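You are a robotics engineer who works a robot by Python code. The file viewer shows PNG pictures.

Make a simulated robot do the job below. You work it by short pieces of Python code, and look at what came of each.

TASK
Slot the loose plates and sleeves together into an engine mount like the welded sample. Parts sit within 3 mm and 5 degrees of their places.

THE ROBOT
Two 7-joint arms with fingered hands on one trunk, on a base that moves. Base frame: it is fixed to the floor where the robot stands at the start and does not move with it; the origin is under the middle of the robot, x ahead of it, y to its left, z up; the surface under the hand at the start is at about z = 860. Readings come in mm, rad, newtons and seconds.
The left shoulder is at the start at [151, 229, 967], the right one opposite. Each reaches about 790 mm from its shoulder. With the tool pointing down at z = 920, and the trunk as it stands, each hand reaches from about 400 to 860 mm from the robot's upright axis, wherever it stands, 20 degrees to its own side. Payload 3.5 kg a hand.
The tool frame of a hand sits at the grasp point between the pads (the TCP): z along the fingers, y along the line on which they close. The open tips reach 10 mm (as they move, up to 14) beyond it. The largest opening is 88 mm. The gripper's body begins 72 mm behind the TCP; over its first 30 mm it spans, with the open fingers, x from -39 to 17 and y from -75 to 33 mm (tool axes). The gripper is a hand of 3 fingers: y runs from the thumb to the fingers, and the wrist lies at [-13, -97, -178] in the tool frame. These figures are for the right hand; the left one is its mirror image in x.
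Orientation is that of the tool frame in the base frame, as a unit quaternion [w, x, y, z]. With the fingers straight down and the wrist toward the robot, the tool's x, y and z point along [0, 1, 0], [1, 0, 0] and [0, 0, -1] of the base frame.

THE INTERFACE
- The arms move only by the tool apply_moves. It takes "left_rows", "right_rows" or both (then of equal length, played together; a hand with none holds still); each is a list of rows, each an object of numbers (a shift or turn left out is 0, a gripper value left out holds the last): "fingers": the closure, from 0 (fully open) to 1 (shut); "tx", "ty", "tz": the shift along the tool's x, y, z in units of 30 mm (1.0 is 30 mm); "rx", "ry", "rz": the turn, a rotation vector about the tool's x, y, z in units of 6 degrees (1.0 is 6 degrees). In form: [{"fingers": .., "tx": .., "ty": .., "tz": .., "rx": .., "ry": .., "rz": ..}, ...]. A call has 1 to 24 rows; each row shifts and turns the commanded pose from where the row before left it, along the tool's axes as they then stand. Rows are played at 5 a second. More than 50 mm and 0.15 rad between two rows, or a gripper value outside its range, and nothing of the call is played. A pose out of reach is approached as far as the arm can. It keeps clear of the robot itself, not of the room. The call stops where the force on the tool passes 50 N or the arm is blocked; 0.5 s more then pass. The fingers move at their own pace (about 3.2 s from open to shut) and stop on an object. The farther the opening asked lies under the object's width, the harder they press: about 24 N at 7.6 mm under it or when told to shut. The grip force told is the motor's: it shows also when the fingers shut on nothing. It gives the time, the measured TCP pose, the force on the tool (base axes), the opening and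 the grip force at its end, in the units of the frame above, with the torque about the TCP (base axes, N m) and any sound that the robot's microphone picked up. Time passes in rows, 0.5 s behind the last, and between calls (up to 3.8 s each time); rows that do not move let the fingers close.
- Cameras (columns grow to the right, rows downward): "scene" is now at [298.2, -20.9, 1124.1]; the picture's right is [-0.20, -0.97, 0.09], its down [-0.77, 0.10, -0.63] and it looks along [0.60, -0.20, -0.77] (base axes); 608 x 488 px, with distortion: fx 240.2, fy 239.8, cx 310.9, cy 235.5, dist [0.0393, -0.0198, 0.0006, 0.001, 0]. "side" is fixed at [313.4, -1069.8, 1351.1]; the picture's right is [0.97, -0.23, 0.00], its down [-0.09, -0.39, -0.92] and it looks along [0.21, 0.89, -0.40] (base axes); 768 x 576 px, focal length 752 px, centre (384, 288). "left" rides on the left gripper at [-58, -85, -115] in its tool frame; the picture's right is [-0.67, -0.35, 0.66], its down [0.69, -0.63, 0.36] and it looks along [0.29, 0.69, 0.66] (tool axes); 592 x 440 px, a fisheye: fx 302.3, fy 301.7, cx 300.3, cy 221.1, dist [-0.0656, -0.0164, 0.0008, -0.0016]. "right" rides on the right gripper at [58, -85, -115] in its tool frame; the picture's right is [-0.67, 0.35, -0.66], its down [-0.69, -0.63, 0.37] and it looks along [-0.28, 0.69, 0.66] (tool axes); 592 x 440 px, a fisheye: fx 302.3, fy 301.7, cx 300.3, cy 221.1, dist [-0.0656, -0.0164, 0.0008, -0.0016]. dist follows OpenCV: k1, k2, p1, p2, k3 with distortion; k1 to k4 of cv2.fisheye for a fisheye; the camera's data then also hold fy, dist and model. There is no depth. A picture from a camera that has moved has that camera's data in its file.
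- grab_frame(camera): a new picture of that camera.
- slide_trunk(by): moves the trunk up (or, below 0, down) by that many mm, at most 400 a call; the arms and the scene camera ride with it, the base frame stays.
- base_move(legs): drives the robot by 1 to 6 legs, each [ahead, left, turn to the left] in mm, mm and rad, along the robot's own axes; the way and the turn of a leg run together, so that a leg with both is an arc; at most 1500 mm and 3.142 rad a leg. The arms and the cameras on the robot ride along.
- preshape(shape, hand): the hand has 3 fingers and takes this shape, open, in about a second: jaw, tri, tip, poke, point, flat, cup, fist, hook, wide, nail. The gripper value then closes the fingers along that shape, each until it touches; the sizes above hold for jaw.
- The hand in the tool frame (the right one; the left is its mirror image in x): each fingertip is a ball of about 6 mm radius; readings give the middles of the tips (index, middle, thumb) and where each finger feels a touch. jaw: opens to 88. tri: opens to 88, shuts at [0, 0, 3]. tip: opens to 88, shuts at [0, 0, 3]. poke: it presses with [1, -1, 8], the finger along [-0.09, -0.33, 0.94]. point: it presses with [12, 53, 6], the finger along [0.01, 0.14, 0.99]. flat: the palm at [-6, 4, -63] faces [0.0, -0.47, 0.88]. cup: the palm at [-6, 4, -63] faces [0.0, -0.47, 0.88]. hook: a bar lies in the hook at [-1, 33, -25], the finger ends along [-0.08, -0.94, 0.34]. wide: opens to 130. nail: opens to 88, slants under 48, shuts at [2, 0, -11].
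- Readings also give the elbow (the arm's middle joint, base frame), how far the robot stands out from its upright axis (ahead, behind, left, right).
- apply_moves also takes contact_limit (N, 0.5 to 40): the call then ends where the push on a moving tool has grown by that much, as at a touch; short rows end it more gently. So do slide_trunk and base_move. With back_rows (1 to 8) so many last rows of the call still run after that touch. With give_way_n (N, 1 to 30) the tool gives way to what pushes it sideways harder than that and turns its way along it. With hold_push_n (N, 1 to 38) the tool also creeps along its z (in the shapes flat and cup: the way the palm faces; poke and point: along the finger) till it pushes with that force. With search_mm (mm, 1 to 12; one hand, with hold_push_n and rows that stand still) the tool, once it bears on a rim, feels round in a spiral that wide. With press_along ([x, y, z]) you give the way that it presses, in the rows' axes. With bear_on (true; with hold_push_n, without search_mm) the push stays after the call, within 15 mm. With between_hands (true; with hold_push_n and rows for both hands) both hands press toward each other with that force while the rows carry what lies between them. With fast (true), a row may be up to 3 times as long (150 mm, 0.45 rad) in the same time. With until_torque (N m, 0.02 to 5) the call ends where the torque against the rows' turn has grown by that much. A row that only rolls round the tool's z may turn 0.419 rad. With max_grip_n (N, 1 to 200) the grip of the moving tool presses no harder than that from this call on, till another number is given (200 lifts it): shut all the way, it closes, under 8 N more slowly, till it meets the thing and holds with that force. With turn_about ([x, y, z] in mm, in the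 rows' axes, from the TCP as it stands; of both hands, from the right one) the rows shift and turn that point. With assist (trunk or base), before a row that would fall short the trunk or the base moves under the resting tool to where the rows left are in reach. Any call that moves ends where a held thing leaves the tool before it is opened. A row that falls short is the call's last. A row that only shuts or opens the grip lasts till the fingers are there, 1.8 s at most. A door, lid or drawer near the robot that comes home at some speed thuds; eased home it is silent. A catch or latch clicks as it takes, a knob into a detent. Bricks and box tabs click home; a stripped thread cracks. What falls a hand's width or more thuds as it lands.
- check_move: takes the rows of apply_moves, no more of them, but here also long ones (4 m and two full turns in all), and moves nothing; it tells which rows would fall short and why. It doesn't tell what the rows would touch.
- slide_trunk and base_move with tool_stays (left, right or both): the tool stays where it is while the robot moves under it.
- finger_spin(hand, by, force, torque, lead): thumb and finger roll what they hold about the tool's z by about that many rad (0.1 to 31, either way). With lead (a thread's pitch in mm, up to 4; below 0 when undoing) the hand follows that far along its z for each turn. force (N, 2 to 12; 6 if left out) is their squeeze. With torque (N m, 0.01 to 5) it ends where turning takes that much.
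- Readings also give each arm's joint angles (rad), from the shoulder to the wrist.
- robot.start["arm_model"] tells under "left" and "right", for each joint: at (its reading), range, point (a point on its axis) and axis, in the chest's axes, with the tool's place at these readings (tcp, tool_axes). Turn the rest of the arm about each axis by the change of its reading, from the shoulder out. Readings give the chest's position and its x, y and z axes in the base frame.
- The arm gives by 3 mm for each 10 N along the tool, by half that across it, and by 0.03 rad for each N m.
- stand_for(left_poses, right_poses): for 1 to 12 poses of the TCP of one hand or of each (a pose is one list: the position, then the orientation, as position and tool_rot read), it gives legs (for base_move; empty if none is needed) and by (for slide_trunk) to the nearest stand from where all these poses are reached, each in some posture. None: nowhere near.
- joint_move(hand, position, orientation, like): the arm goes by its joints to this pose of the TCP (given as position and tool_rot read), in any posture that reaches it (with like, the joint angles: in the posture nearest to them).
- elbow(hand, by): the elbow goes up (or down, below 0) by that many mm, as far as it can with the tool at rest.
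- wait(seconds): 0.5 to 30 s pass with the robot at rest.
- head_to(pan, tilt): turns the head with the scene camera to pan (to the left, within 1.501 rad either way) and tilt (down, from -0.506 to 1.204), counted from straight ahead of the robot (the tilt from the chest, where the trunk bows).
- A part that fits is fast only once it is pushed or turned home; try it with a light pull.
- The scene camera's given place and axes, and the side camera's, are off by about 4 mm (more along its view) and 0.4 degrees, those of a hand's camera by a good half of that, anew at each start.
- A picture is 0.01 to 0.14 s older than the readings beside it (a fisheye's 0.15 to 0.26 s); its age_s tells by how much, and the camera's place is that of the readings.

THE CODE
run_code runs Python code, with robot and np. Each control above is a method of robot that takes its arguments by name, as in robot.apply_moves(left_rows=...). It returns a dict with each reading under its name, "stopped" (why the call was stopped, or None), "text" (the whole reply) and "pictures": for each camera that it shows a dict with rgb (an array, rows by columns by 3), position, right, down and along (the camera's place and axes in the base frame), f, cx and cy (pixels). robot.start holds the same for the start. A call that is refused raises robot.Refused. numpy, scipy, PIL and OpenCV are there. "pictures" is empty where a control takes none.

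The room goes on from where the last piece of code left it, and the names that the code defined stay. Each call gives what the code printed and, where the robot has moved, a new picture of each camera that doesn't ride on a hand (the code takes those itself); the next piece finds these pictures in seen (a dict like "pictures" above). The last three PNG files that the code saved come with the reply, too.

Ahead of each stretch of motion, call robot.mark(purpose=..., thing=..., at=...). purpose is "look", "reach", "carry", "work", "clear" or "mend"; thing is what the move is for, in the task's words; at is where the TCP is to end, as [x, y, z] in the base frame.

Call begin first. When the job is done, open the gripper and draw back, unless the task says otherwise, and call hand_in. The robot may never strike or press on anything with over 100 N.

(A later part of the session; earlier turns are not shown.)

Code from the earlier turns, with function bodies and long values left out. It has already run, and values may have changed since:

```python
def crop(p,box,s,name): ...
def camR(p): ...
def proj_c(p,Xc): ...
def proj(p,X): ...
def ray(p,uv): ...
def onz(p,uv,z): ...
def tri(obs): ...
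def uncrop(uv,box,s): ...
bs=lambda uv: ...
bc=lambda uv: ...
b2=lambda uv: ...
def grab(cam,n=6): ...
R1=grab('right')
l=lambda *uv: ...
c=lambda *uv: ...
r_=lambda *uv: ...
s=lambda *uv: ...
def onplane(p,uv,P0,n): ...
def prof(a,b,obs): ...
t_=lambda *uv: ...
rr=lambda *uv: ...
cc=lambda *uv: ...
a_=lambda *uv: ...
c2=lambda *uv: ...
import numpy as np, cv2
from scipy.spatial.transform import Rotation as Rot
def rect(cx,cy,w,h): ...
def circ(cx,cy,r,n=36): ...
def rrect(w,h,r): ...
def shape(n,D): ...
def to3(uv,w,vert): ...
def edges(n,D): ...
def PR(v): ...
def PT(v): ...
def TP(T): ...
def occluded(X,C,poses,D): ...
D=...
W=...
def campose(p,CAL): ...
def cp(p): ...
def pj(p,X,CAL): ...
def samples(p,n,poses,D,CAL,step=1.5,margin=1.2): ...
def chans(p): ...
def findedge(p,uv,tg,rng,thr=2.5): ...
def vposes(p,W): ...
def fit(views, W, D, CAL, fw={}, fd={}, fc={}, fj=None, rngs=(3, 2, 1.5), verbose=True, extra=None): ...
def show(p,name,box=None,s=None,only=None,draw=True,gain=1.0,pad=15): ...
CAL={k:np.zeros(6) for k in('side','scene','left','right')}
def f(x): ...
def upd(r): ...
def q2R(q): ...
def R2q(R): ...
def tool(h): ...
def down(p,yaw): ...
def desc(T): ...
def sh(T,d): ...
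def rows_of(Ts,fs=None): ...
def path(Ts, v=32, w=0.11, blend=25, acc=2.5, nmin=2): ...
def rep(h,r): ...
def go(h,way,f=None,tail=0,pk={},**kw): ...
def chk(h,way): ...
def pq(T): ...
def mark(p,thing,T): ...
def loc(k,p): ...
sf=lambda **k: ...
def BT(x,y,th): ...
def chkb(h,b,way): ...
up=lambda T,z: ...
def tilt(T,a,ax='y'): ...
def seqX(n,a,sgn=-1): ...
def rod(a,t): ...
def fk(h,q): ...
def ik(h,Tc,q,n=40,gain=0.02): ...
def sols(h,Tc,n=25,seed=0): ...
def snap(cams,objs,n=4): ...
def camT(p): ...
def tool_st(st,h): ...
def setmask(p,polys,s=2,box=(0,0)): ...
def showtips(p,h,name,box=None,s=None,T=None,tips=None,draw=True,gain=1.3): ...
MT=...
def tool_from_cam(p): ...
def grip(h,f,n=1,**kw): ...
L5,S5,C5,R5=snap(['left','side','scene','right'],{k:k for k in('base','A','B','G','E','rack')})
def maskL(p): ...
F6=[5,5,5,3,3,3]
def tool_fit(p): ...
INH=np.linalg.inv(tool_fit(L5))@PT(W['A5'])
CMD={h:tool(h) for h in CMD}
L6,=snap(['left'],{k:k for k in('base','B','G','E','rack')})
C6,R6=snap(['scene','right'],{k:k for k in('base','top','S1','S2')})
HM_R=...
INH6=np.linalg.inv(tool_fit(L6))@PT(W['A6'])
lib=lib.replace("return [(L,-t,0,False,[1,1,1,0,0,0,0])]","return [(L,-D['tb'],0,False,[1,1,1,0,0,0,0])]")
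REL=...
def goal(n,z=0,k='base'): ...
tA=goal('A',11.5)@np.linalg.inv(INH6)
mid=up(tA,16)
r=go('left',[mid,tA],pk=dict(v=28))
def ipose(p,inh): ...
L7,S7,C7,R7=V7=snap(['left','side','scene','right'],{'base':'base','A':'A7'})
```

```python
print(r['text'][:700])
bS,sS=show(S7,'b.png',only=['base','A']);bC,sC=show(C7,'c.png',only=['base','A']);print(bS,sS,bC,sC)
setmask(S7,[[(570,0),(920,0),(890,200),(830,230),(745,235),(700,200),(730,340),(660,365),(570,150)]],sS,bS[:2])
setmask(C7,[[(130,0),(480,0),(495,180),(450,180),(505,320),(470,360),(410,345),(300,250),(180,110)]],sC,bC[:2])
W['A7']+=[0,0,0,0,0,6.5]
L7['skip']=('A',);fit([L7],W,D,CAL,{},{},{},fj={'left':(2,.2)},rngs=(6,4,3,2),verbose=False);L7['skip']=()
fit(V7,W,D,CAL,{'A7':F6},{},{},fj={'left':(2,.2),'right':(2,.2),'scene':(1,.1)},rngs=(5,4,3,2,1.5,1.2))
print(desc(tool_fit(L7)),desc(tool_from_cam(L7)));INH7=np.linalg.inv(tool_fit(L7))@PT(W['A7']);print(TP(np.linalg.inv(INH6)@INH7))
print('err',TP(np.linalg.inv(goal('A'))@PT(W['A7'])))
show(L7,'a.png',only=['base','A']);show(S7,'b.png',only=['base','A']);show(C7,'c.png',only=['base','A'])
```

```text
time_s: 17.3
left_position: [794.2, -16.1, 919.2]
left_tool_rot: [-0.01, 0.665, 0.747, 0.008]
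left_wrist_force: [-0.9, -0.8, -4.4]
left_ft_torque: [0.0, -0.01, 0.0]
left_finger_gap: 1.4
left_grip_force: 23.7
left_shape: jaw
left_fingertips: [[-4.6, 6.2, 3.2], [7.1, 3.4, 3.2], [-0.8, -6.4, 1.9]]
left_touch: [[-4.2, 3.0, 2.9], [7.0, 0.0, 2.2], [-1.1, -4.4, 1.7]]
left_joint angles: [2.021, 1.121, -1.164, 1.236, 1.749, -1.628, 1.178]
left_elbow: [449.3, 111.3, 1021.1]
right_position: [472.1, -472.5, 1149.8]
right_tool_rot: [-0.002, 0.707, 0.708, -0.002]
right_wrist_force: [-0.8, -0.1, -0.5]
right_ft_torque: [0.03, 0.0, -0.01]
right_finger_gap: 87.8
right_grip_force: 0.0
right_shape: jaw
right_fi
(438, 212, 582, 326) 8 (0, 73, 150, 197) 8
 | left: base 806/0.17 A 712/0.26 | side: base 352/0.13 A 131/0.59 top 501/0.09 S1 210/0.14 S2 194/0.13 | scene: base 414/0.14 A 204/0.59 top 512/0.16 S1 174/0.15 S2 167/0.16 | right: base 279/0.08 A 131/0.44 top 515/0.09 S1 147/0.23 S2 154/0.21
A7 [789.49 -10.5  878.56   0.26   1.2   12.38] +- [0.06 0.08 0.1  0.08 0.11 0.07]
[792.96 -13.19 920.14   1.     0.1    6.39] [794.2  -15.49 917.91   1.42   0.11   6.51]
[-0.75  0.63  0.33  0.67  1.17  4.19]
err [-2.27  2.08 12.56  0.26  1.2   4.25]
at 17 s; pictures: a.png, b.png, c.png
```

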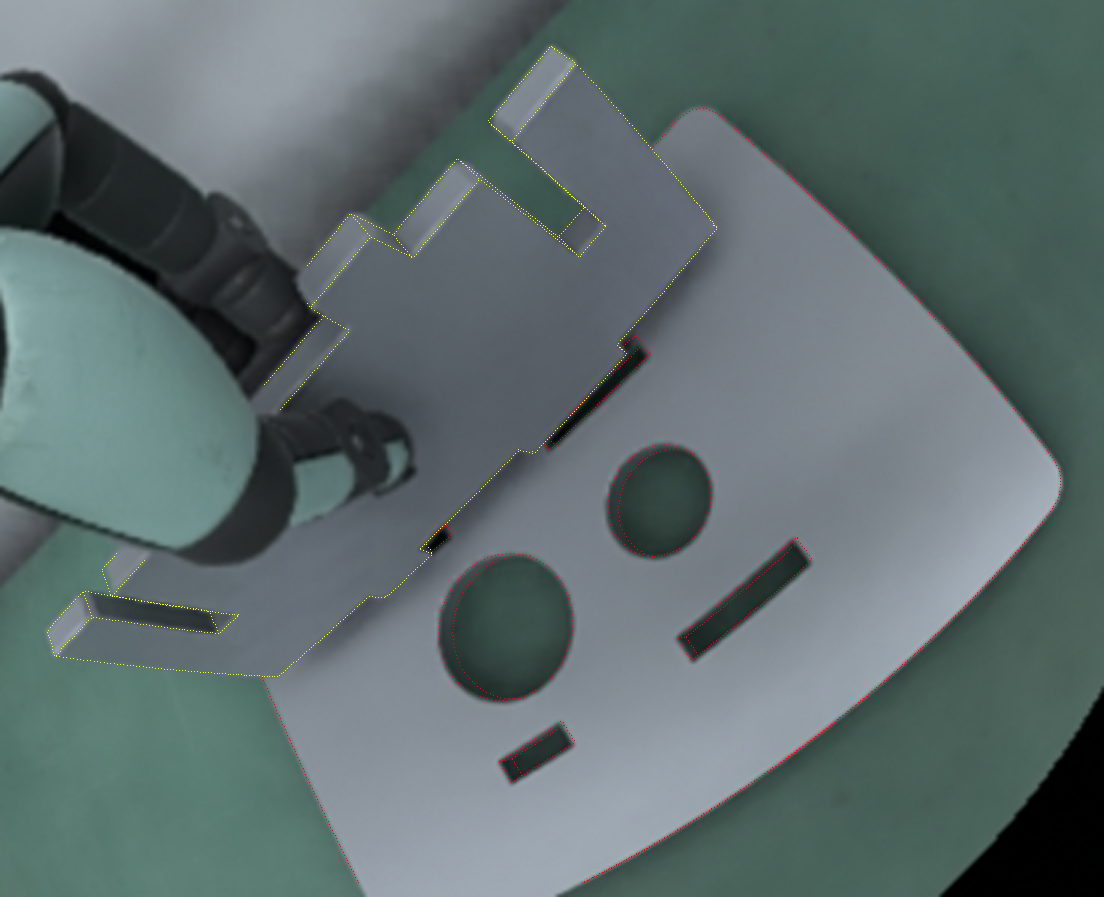

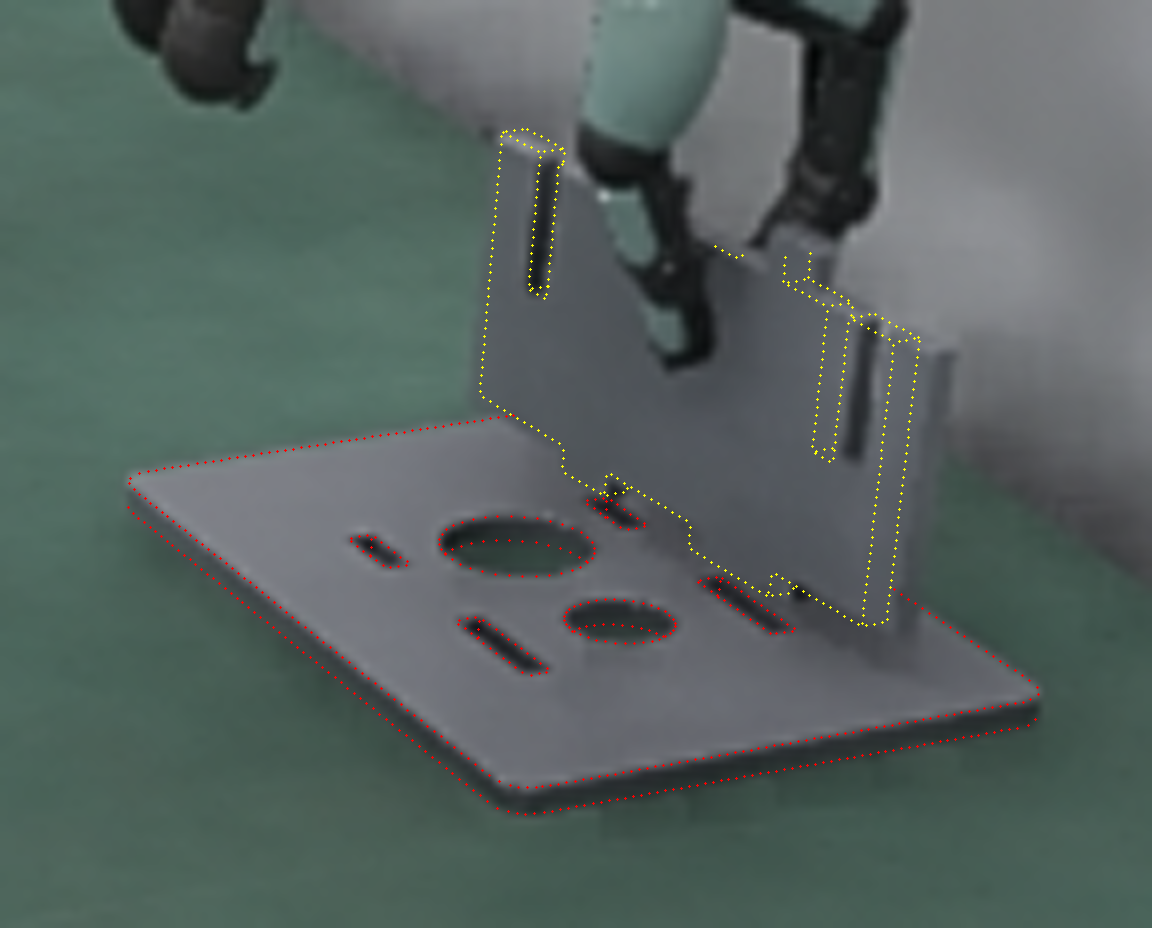

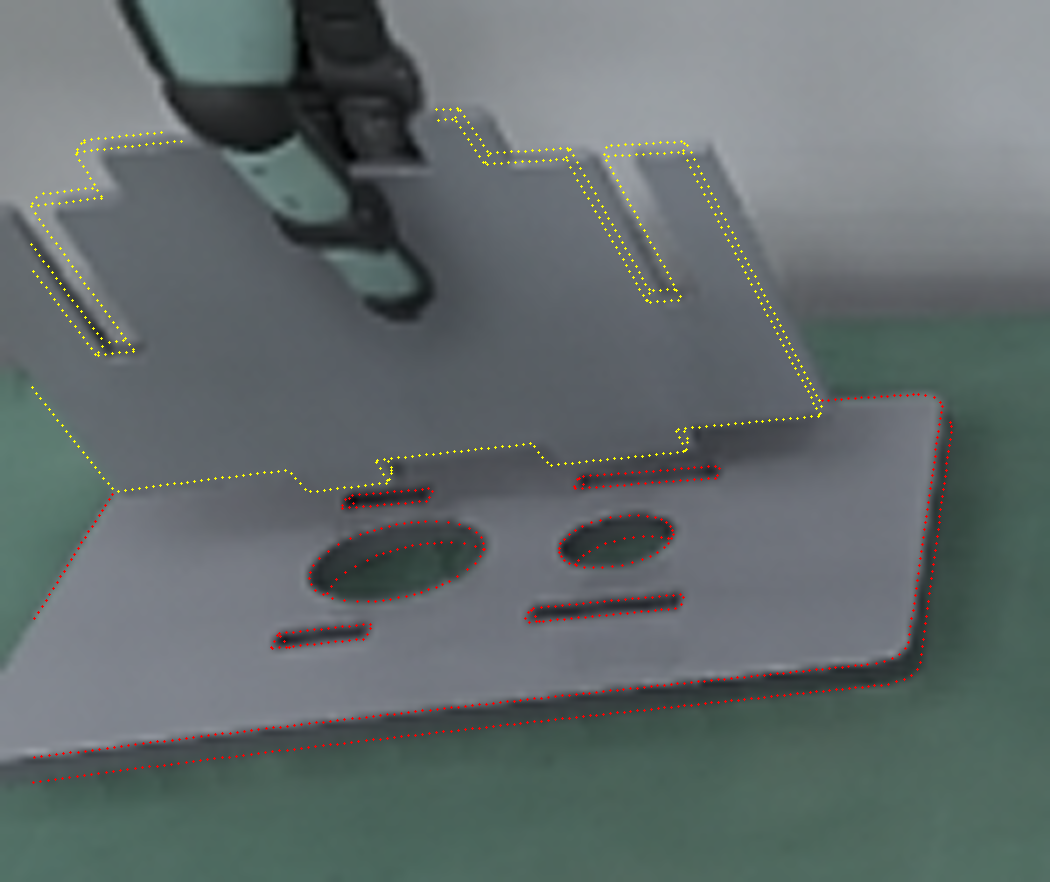

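```python
V8=snap(['left','side','scene','right'],{'base':'base','A':'A7'})
for a,b in zip(V7,V8):
    b['mask']=a['mask'];b['objs']=a['objs'];g=a['f32'].mean()/b['f32'].mean();print(a['cam'],np.abs(cv2.GaussianBlur(a['f32']-g*b['f32'],(0,0),1)).max(),a['position']-b['position'])
def score(views,n):
    o=[]
    for p in views:
        I,T,uv,tg=samples(p,n,vposes(p,W),D,CAL)
        if len(I)<3:o.append(0);continue
        q,nr,ok,g=findedge(p,uv,tg,2);d=np.linalg.norm(q-uv,axis=1);o.append(float((ok*np.exp(-.5*(d/.4)**2)).mean()))
    return np.array(o)
FJ2={'left':(1.5,.12),'right':(1.5,.12),'scene':(1,.1)}
w0=ipose(L7,INH6);best=None
for dy in(6,9,12):
  for dx in(-1,1.5):
    W['A7']=w0+[dx,0,0,0,1,dy];L7['dj']=np.zeros(6)
    L7['skip']=('A',);fit([L7],W,D,CAL,{},{},{},fj=FJ2,rngs=(6,4,3),verbose=False);L7['skip']=()
    fit(V7,W,D,CAL,{'A7':F6},{},{},fj=FJ2,rngs=(5,4,3,2,1.5),verbose=False);s_=score(V7,'A');print(W['A7'],s_,score(V7,'base'),L7['dj'])
    if best is None or s_.sum()>best[0]:best=(s_.sum(),W['A7'].copy(),L7['dj'].copy())
W['A7']=best[1];L7['dj']=best[2]
show(L7,'a.png',only=['base','A']);show(S7,'b.png',only=['base','A']);show(C7,'c.png',only=['base','A'])
```

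```text
left 1.083549 [0. 0. 0.]
side 1.1819656 [0. 0. 0.]
scene 1.2671725 [0. 0. 0.]
right 1.1299319 [0. 0. 0.]
[789.55 -10.53 878.42   0.42   1.26  12.44] [0.7  0.24 0.23 0.46] [0.68 0.82 0.78 0.75] [-3.35  1.88 -1.4  -0.17 -0.26  0.14]
[789.55 -10.57 878.43   0.41   1.25  12.44] [0.7  0.24 0.23 0.46] [0.68 0.82 0.78 0.75] [-3.35  1.88 -1.4  -0.17 -0.25  0.14]
[789.55 -10.56 878.42   0.41   1.25  12.44] [0.7  0.24 0.23 0.46] [0.68 0.82 0.78 0.75] [-3.35  1.87 -1.4  -0.17 -0.26  0.14]
[789.87 -10.05 877.62   1.13   1.56  12.98] [0.65 0.26 0.23 0.51] [0.67 0.82 0.78 0.75] [-3.17  1.6  -1.31 -0.11 -0.24  0.06]
[792.95  -9.96 873.93  -0.14   1.75  16.42] [0.24 0.47 0.27 0.57] [0.66 0.83 0.78 0.75] [-3.28  1.76 -1.43 -0.15 -0.24  0.1 ]
[791.7  -12.18 875.16  -0.37   2.45  16.79] [0.2  0.52 0.4  0.52] [0.67 0.83 0.78 0.74] [-2.98  1.85 -1.51 -0.18 -0.16  0.09]
at 17 s; pictures: a.png, b.png, c.png
```

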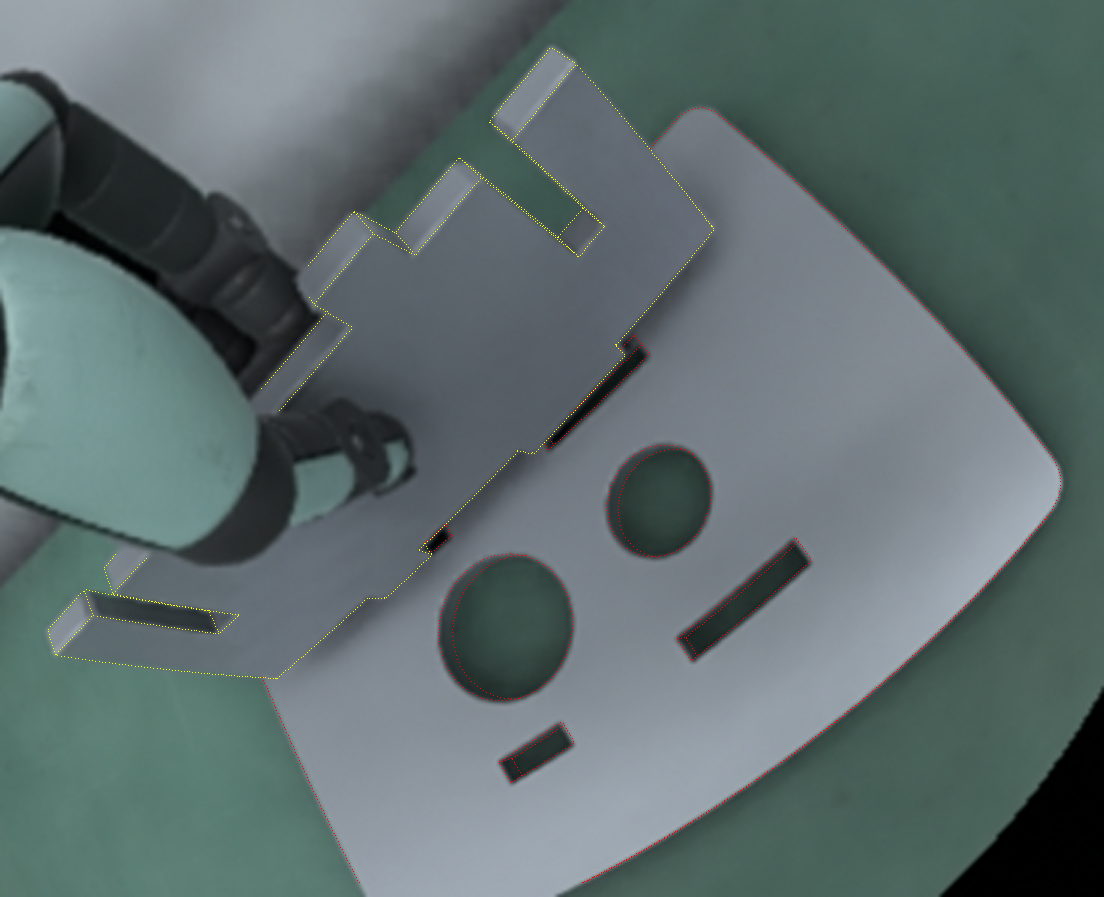

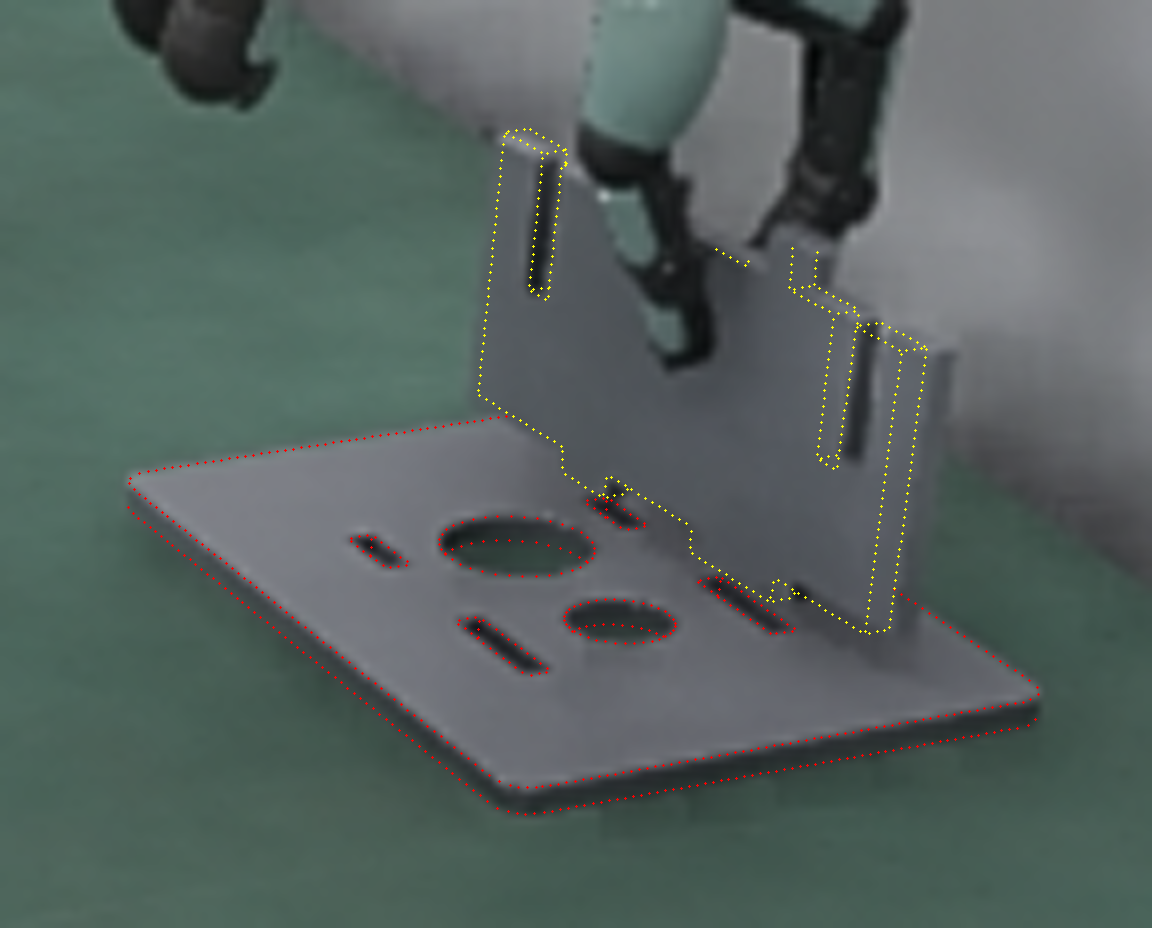

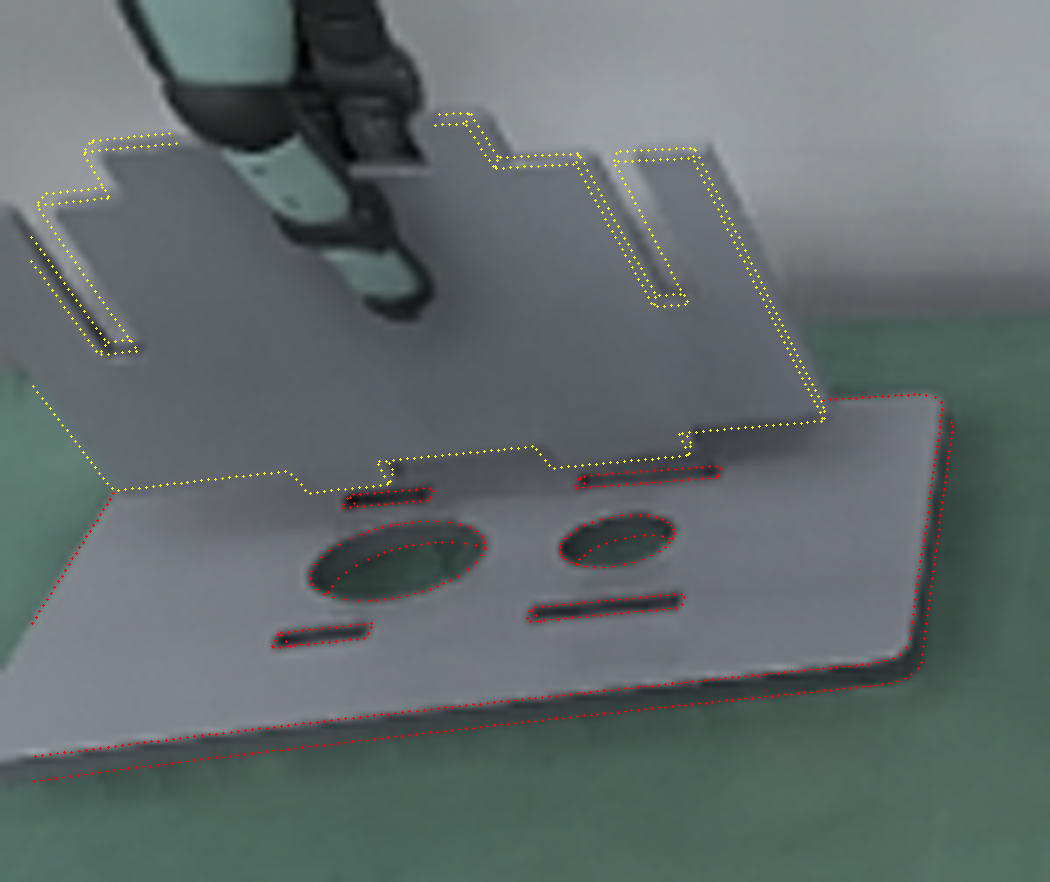

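```python
r=upd(robot.wait(seconds=0.6));print(r['text'][:520])
def look(h,objs,masks={}):
    V=snap([h,'side','scene','right' if h=='left' else 'left'],objs)
    for q in V:
        if q['cam'] in masks:q['mask']=masks[q['cam']]
    return V
MK={q['cam']:q['mask'] for q in V7}
L8,S8,C8,R8=V8=look('left',{'base':'base','A':'A8'},MK)
for q in(S8,C8,R8):q['objs'].update(top='top',S1='S1',S2='S2')
def locate(V,n,key,w0,starts=((0,0,0,0,0,0),),free=F6):
    best=None
    for q in V:q['skip']=(n,)
    W[key]=w0.copy();fit(V,W,D,CAL,{},{},{},fj=FJ2,rngs=(6,4,3,2),verbose=False)
    for q in V:q['skip']=()
    dj=[q.get('dj',np.zeros(6)).copy() for q in V]
    for d in starts:
        W[key]=w0+np.array(d)
        for q,j in zip(V,dj):q['dj']=j.copy()
        fit(V,W,D,CAL,{key:free},{},{},fj=FJ2,rngs=(6,4,3,2,1.5,1.2),verbose=False);s_=score(V,n);print(W[key],s_)
        if best is None or s_.sum()>best[0]:best=(s_.sum(),W[key].copy(),[q['dj'].copy() for q in V])
    W[key]=best[1]
    for q,j in zip(V,best[2]):q['dj']=j
    print('tool fit',desc(tool_fit(V[0])),'cam',desc(tool_from_cam(V[0])))
    return np.linalg.inv(tool_fit(V[0]))@PT(W[key])
INH8=locate(V8,'A','A8',ipose(L8,INH6),[(0,0,0,0,1,y) for y in(2,6,10,14)])
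print(TP(np.linalg.inv(INH6)@INH8));print('err',TP(np.linalg.inv(goal('A'))@PT(W['A8'])))
show(L8,'a.png',only=['base','A']);show(S8,'b.png',only=['base','A']);show(C8,'c.png',only=['base','A'])
```

```text
time_s: 17.9
left_position: [794.2, -15.8, 919.2]
left_tool_rot: [-0.01, 0.665, 0.747, 0.008]
left_wrist_force: [-0.7, 0.2, -3.7]
left_mean force: [0.32, -0.02, -3.98]
left_ft_torque: [0.01, -0.01, -0.04]
left_finger_gap: 0.3
left_grip_force: 24.0
left_shape: jaw
left_fingertips: [[-4.6, 6.2, 3.2], [12.4, 2.8, 2.9], [-2.3, -7.5, 1.8]]
left_touch: [[-4.7, 3.2, 2.6], [10.9, 0.0, 2.0], [-1.3, -4.4, 2.3]]
left_joint angles: [2.021, 1.121, -1.164, 1.237, 1.747, -1.627, 1.178]
left_elbow: [444.2, 113.3, 1021.5]
right_pos
[793.65 -11.58 872.75  -0.05   4.13  12.16] [0.26 0.27 0.28 0.34]
[793.52  -9.55 870.26   2.58   1.38  17.75] [0.23 0.33 0.24 0.36]
[790.06 -11.77 877.39   1.33   2.11  19.72] [0.67 0.45 0.61 0.69]
[790.06 -11.77 877.39   1.33   2.11  19.73] [0.67 0.45 0.61 0.69]
tool fit [794.26 -14.51 919.26   1.18   0.01   6.37] cam [794.15 -15.16 917.93   1.43   0.04   6.51]
[-1.53  0.66  0.03  1.58  2.17 11.56]
err [-1.89  0.74 11.39  1.33  2.11 11.59]
at 18 s; pictures: scene, side, a.png, b.png, c.png
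```

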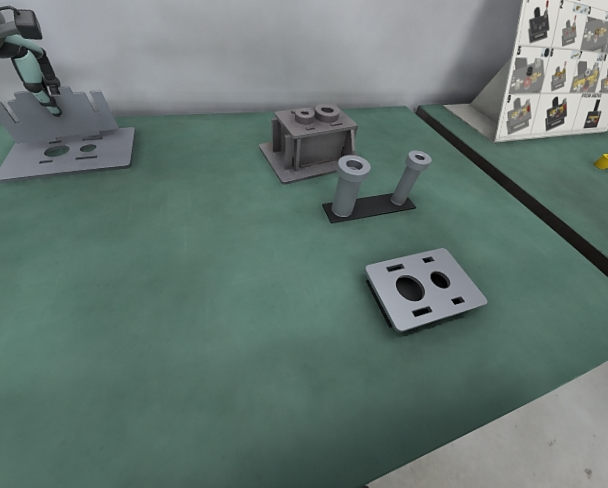

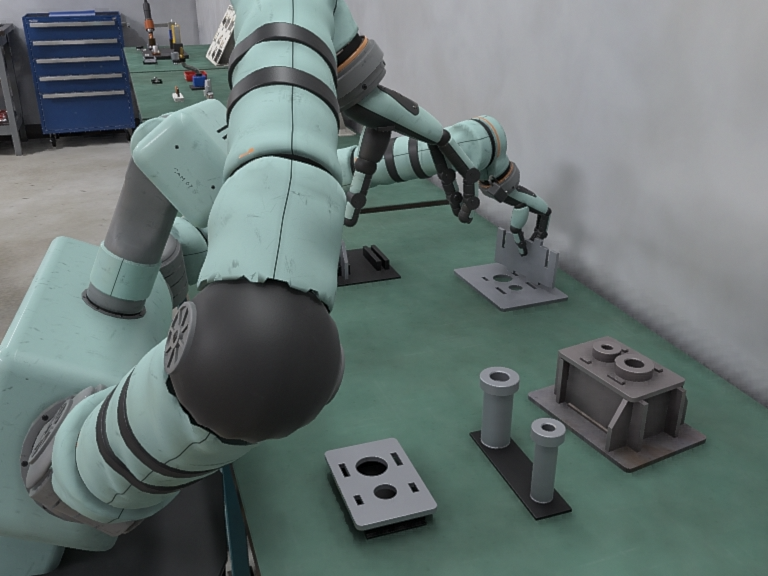

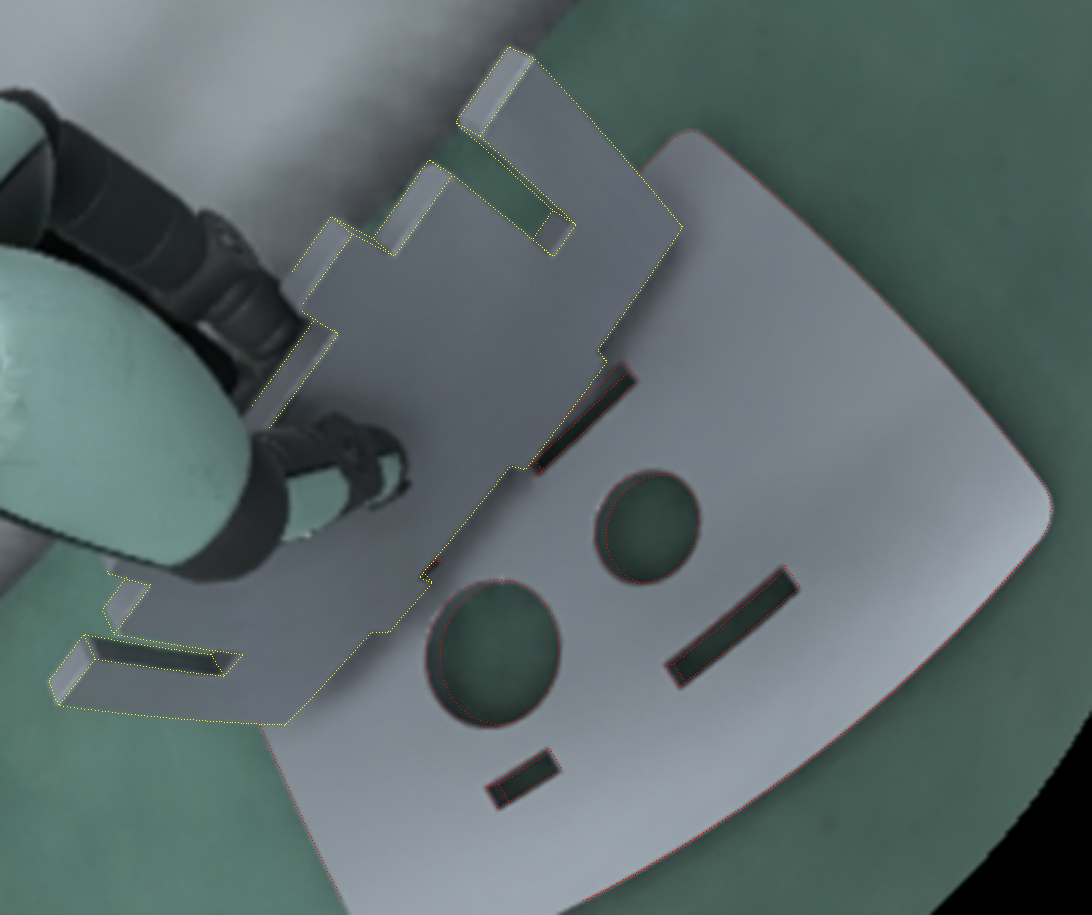

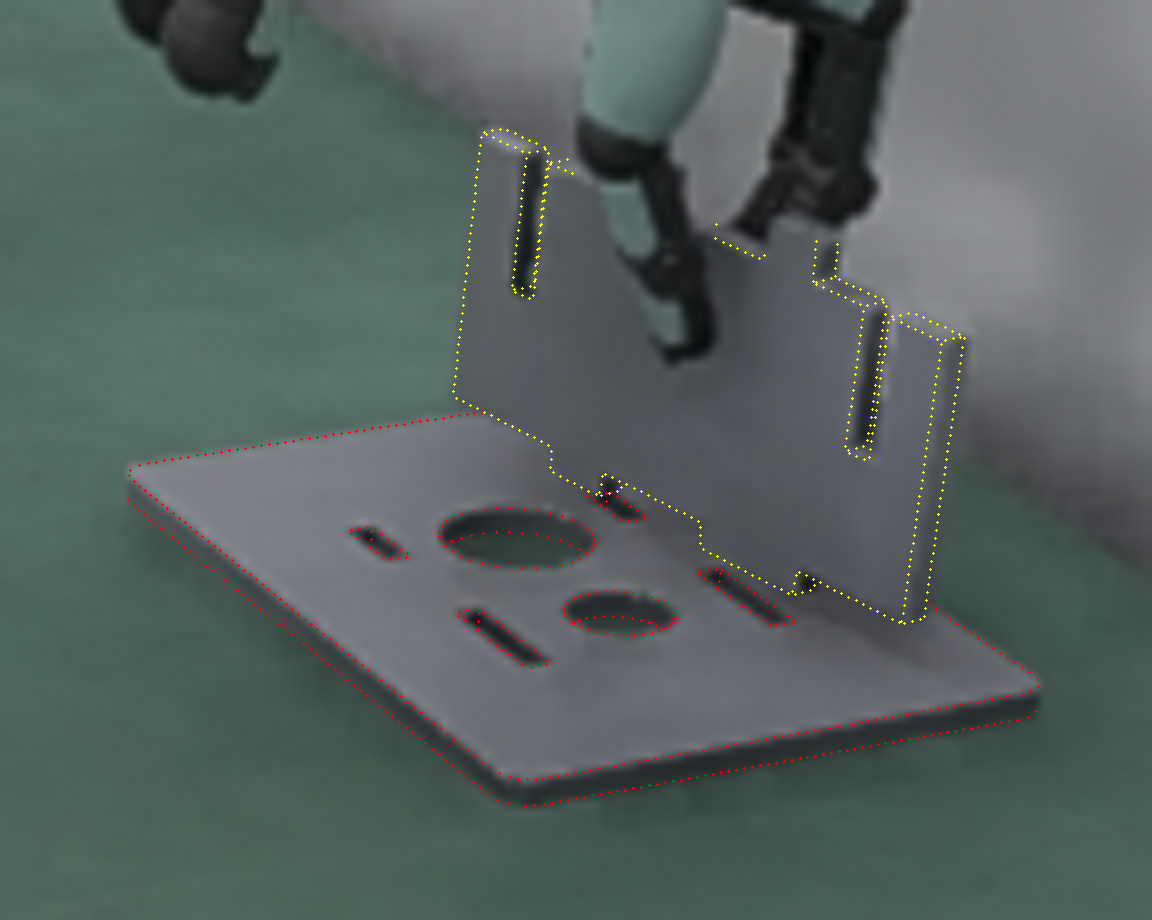

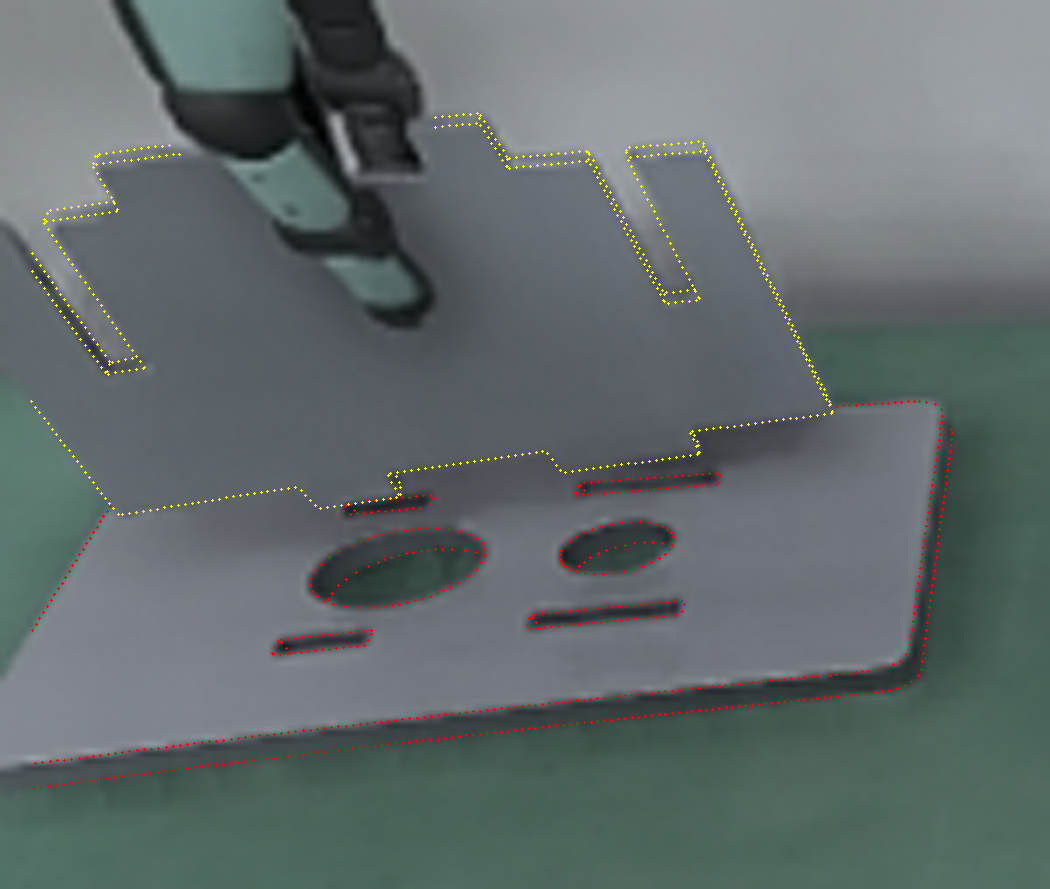

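```python
CMD['left']=tool_fit(L8)
tA=goal('A',9)@np.linalg.inv(INH8)
r=go('left',[tA],tail=3,pk=dict(v=8,w=0.05))
print(r['left_fingertips'],r.get('left_touch'),r.get('left_mean force'))
L9,S9,C9,R9=V9=look('left',{'base':'base','A':'A9'},MK)
for q in(S9,C9,R9):q['objs'].update(top='top',S1='S1',S2='S2')
INH9=locate(V9,'A','A9',ipose(L9,INH8),[(0,0,0,0,0,y) for y in(0,-4,4)])
print(TP(np.linalg.inv(INH8)@INH9));print('err',TP(np.linalg.inv(goal('A'))@PT(W['A9'])))
show(L9,'a.png',only=['base','A']);show(S9,'b.png',only=['base','A'])
```

```text
t 20.4 stop None | tool [794.7  -14.   917.3    0.42  -2.25  -5.04] cmd [793.93 -15.02 917.04   0.37  -2.36  -5.18] | F [0.6, 0.9, -3.5] M [0.02, -0.01, 0.01] gap 0.4 grip 23.6
[[-4.6, 6.2, 3.2], [12.6, 4.2, 3.0], [1.6, -6.4, 2.1]] [[-4.6, 3.4, 3.4], [10.4, 1.3, 3.3], [1.2, -3.8, 2.2]] [0.09, -0.11, -3.73]
[792.83 -12.32 875.33  -1.59   0.7    3.83] [0.66 0.54 0.62 0.75]
[792.83 -12.33 875.33  -1.6    0.7    3.81] [0.66 0.55 0.62 0.75]
[792.83 -12.32 875.32  -1.59   0.7    3.83] [0.66 0.54 0.62 0.74]
tool fit [794.99 -14.76 917.2    0.47  -2.28  -5.19] cam [795.83 -15.88 917.15   0.4   -2.46  -5.09]
[-0.28 -0.39  0.17 -1.71  0.64 -4.32]
err [ 0.77 -0.2   9.33 -1.6   0.7  -4.32]
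at 20 s; pictures: scene, side, a.png, b.png
```

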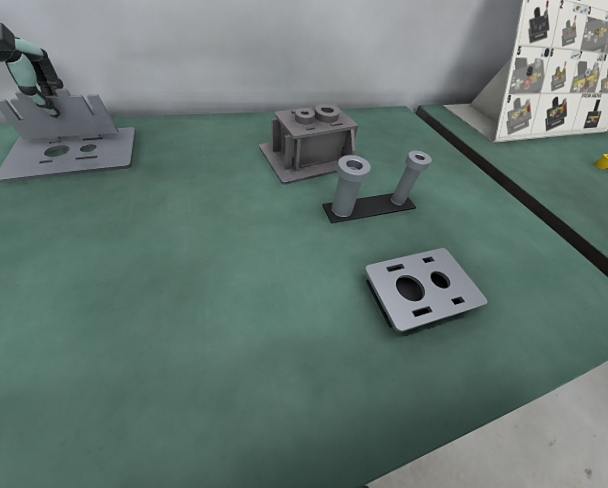

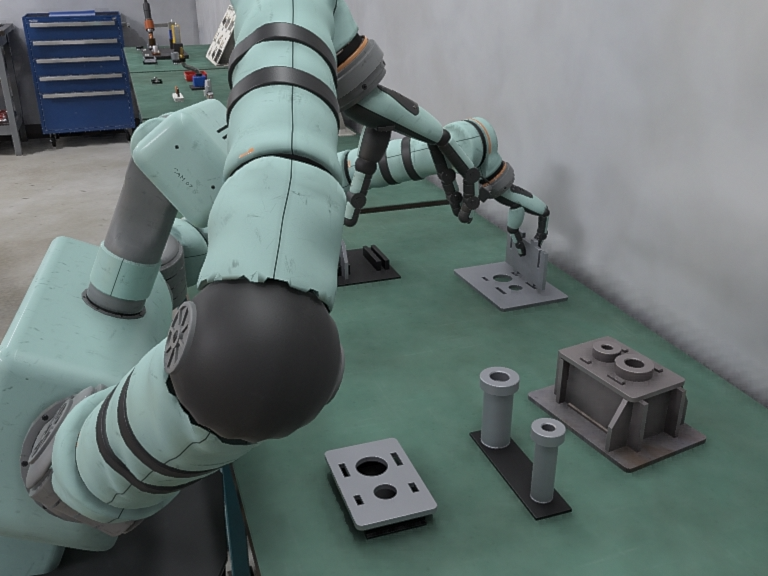

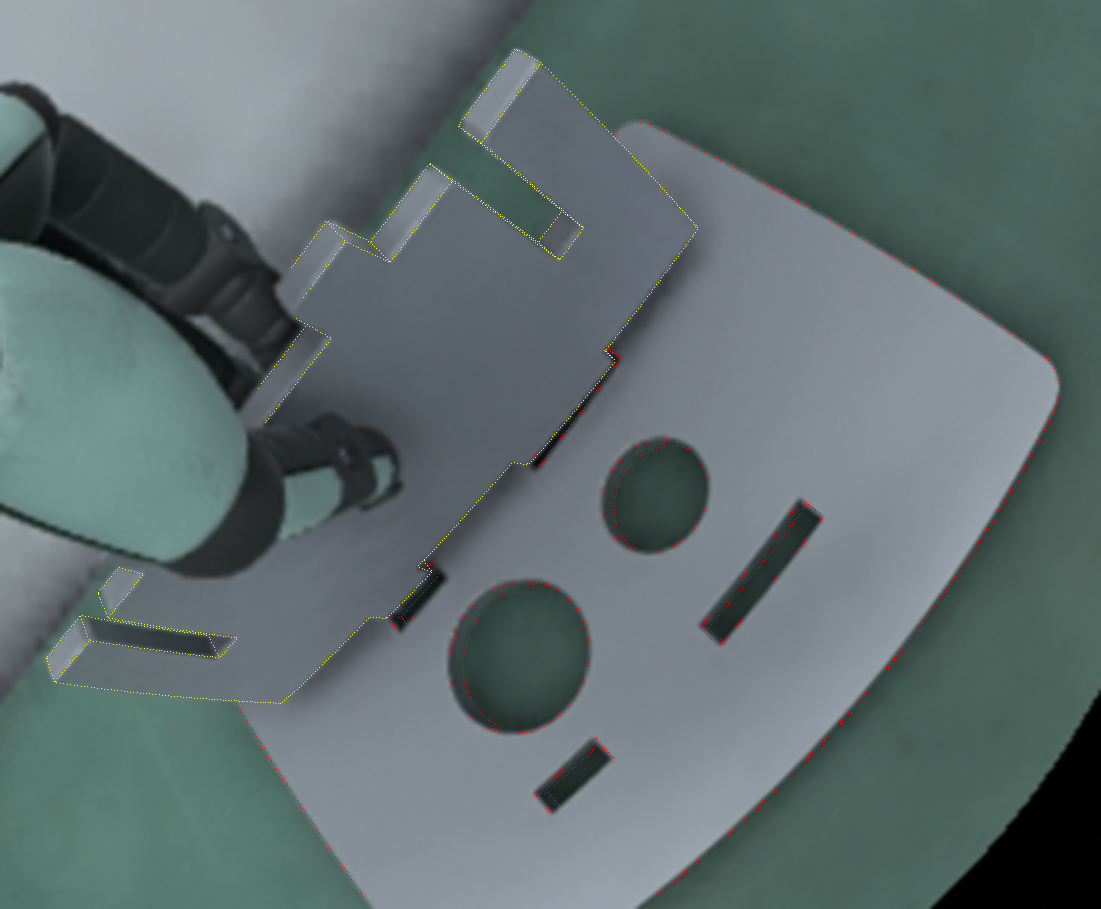

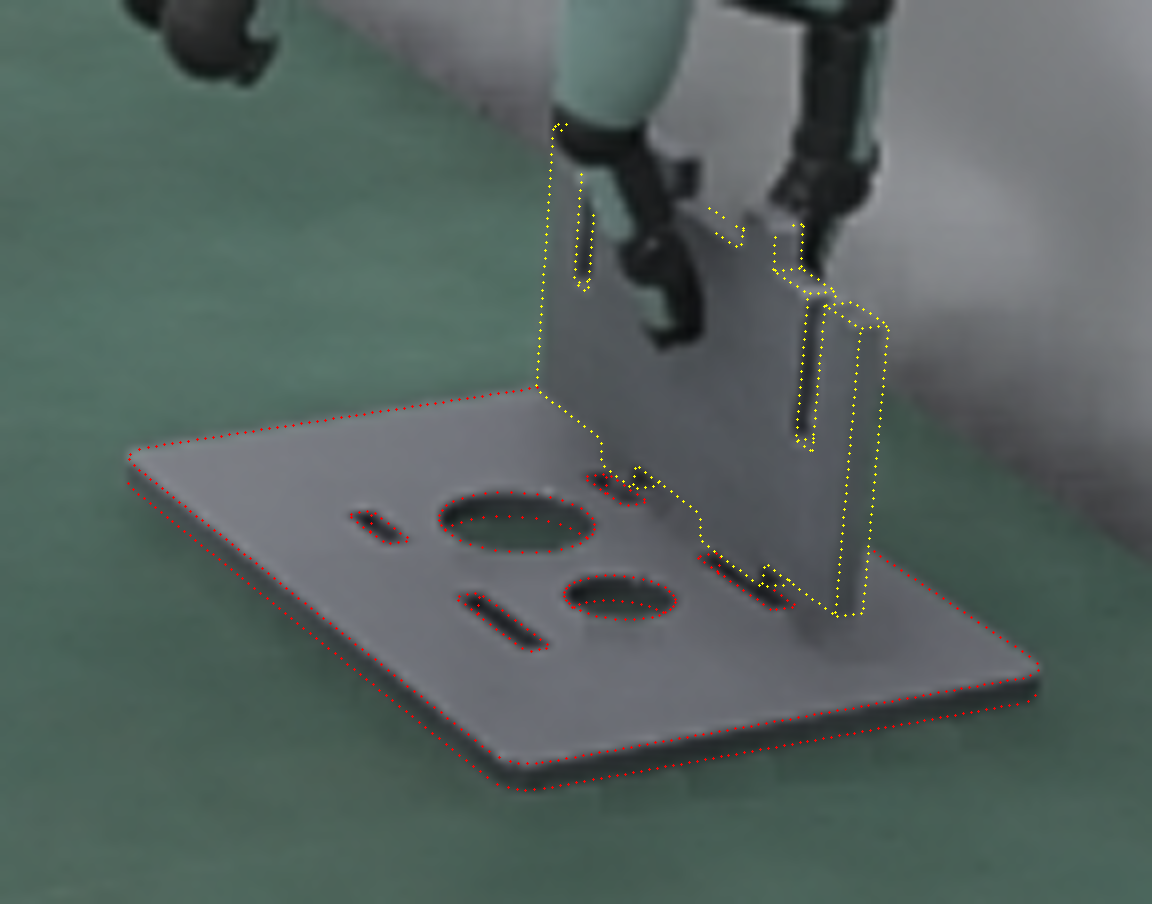

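```python
def still(h,n=2,**kw):
    r=upd(robot.apply_moves(**{h+'_rows':[{'tz':0.0}]*n},**kw));rep(h,r);print(r[h+'_fingertips'],r.get(h+'_touch'),r.get(h+'_mean force'));return r
cnt=[10]
def meas(h,n,inh,objs={'base':'base'},starts=((0,)*6,),ref=dict(top='top',S1='S1',S2='S2'),free=F6):
    cnt[0]+=1;key=n+str(cnt[0])
    V=look(h,dict(objs,**{n:key}),MK)
    for q in V[1:]:q['objs'].update({k:v for k,v in ref.items() if k not in q['objs']})
    I=locate(V,n,key,ipose(V[0],inh),starts,free)
    print('in-hand change',TP(np.linalg.inv(inh)@I),'| err',TP(np.linalg.inv(goal(n))@PT(W[key])))
    return V,I,key
r=still('left',3,max_grip_n=12)
V,INH,key=meas('left','A',INH9,starts=[(0,0,0,0,0,y) for y in(0,-5,4)])
r=upd(robot.wait(seconds=0.8));print(r['left_fingertips'],r['left_grip_force'])
V,INH,key=meas('left','A',INH,starts=[(0,0,0,0,0,y) for y in(0,-4,4)])
show(V[0],'a.png',only=['base','A']);show(V[1],'b.png',only=['base','A'])
```

```text
t 21.5 stop None | tool [794.7  -14.   917.3    0.42  -2.25  -5.04] cmd [793.93 -15.02 917.04   0.37  -2.36  -5.18] | F [-0.2, 0.0, -3.6] M [-0.02, 0.01, 0.03] gap 1.7 grip 12.2
[[-5.1, 4.1, 2.0], [9.3, 5.9, 3.9], [2.9, -8.1, 2.4]] [[-3.7, 0.9, 2.4], [9.8, 3.3, 4.7], [3.3, -4.3, 2.0]] [0.36, -0.12, -3.54]
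[796.43 -12.89 875.29  -0.51   0.52   6.04] [0.13 0.15 0.15 0.23]
[790.46 -16.95 876.08  -7.82   1.97 -11.06] [0.11 0.2  0.34 0.34]
[796.46 -12.79 875.2   -0.64   0.86   6.13] [0.13 0.14 0.15 0.23]
tool fit [795.07 -15.05 917.09   0.55  -2.2   -5.19] cam [795.84 -15.89 917.15   0.4   -2.46  -5.1 ]
in-hand change [ -2.7   -4.25   0.7   -6.17   1.62 -14.84] | err [ -2.23  -4.44  10.08  -7.82   1.97 -19.2 ]
[[-5.1, 4.1, 2.0], [9.3, 5.9, 3.9], [3.5, -9.2, 2.0]] 12.3
[787.49 -15.37 882.75  -4.56   2.38 -14.33] [0.32 0.37 0.39 0.47]
[792.24 -12.5  874.4   -3.62   6.28 -14.27] [0.32 0.37 0.35 0.34]
[787.86 -19.53 880.58  -9.3   -0.37 -12.15] [0.11 0.45 0.2  0.42]
tool fit [794.87 -14.53 917.3    0.29  -2.36  -5.1 ] cam [795.84 -15.88 917.16   0.4   -2.46  -5.09]
in-hand change [-3.25 -0.21  6.4   3.6   1.06 -3.22] | err [ -4.94  -2.46  16.76  -4.56   2.38 -22.47]
at 22 s; pictures: scene, side, a.png, b.png
```

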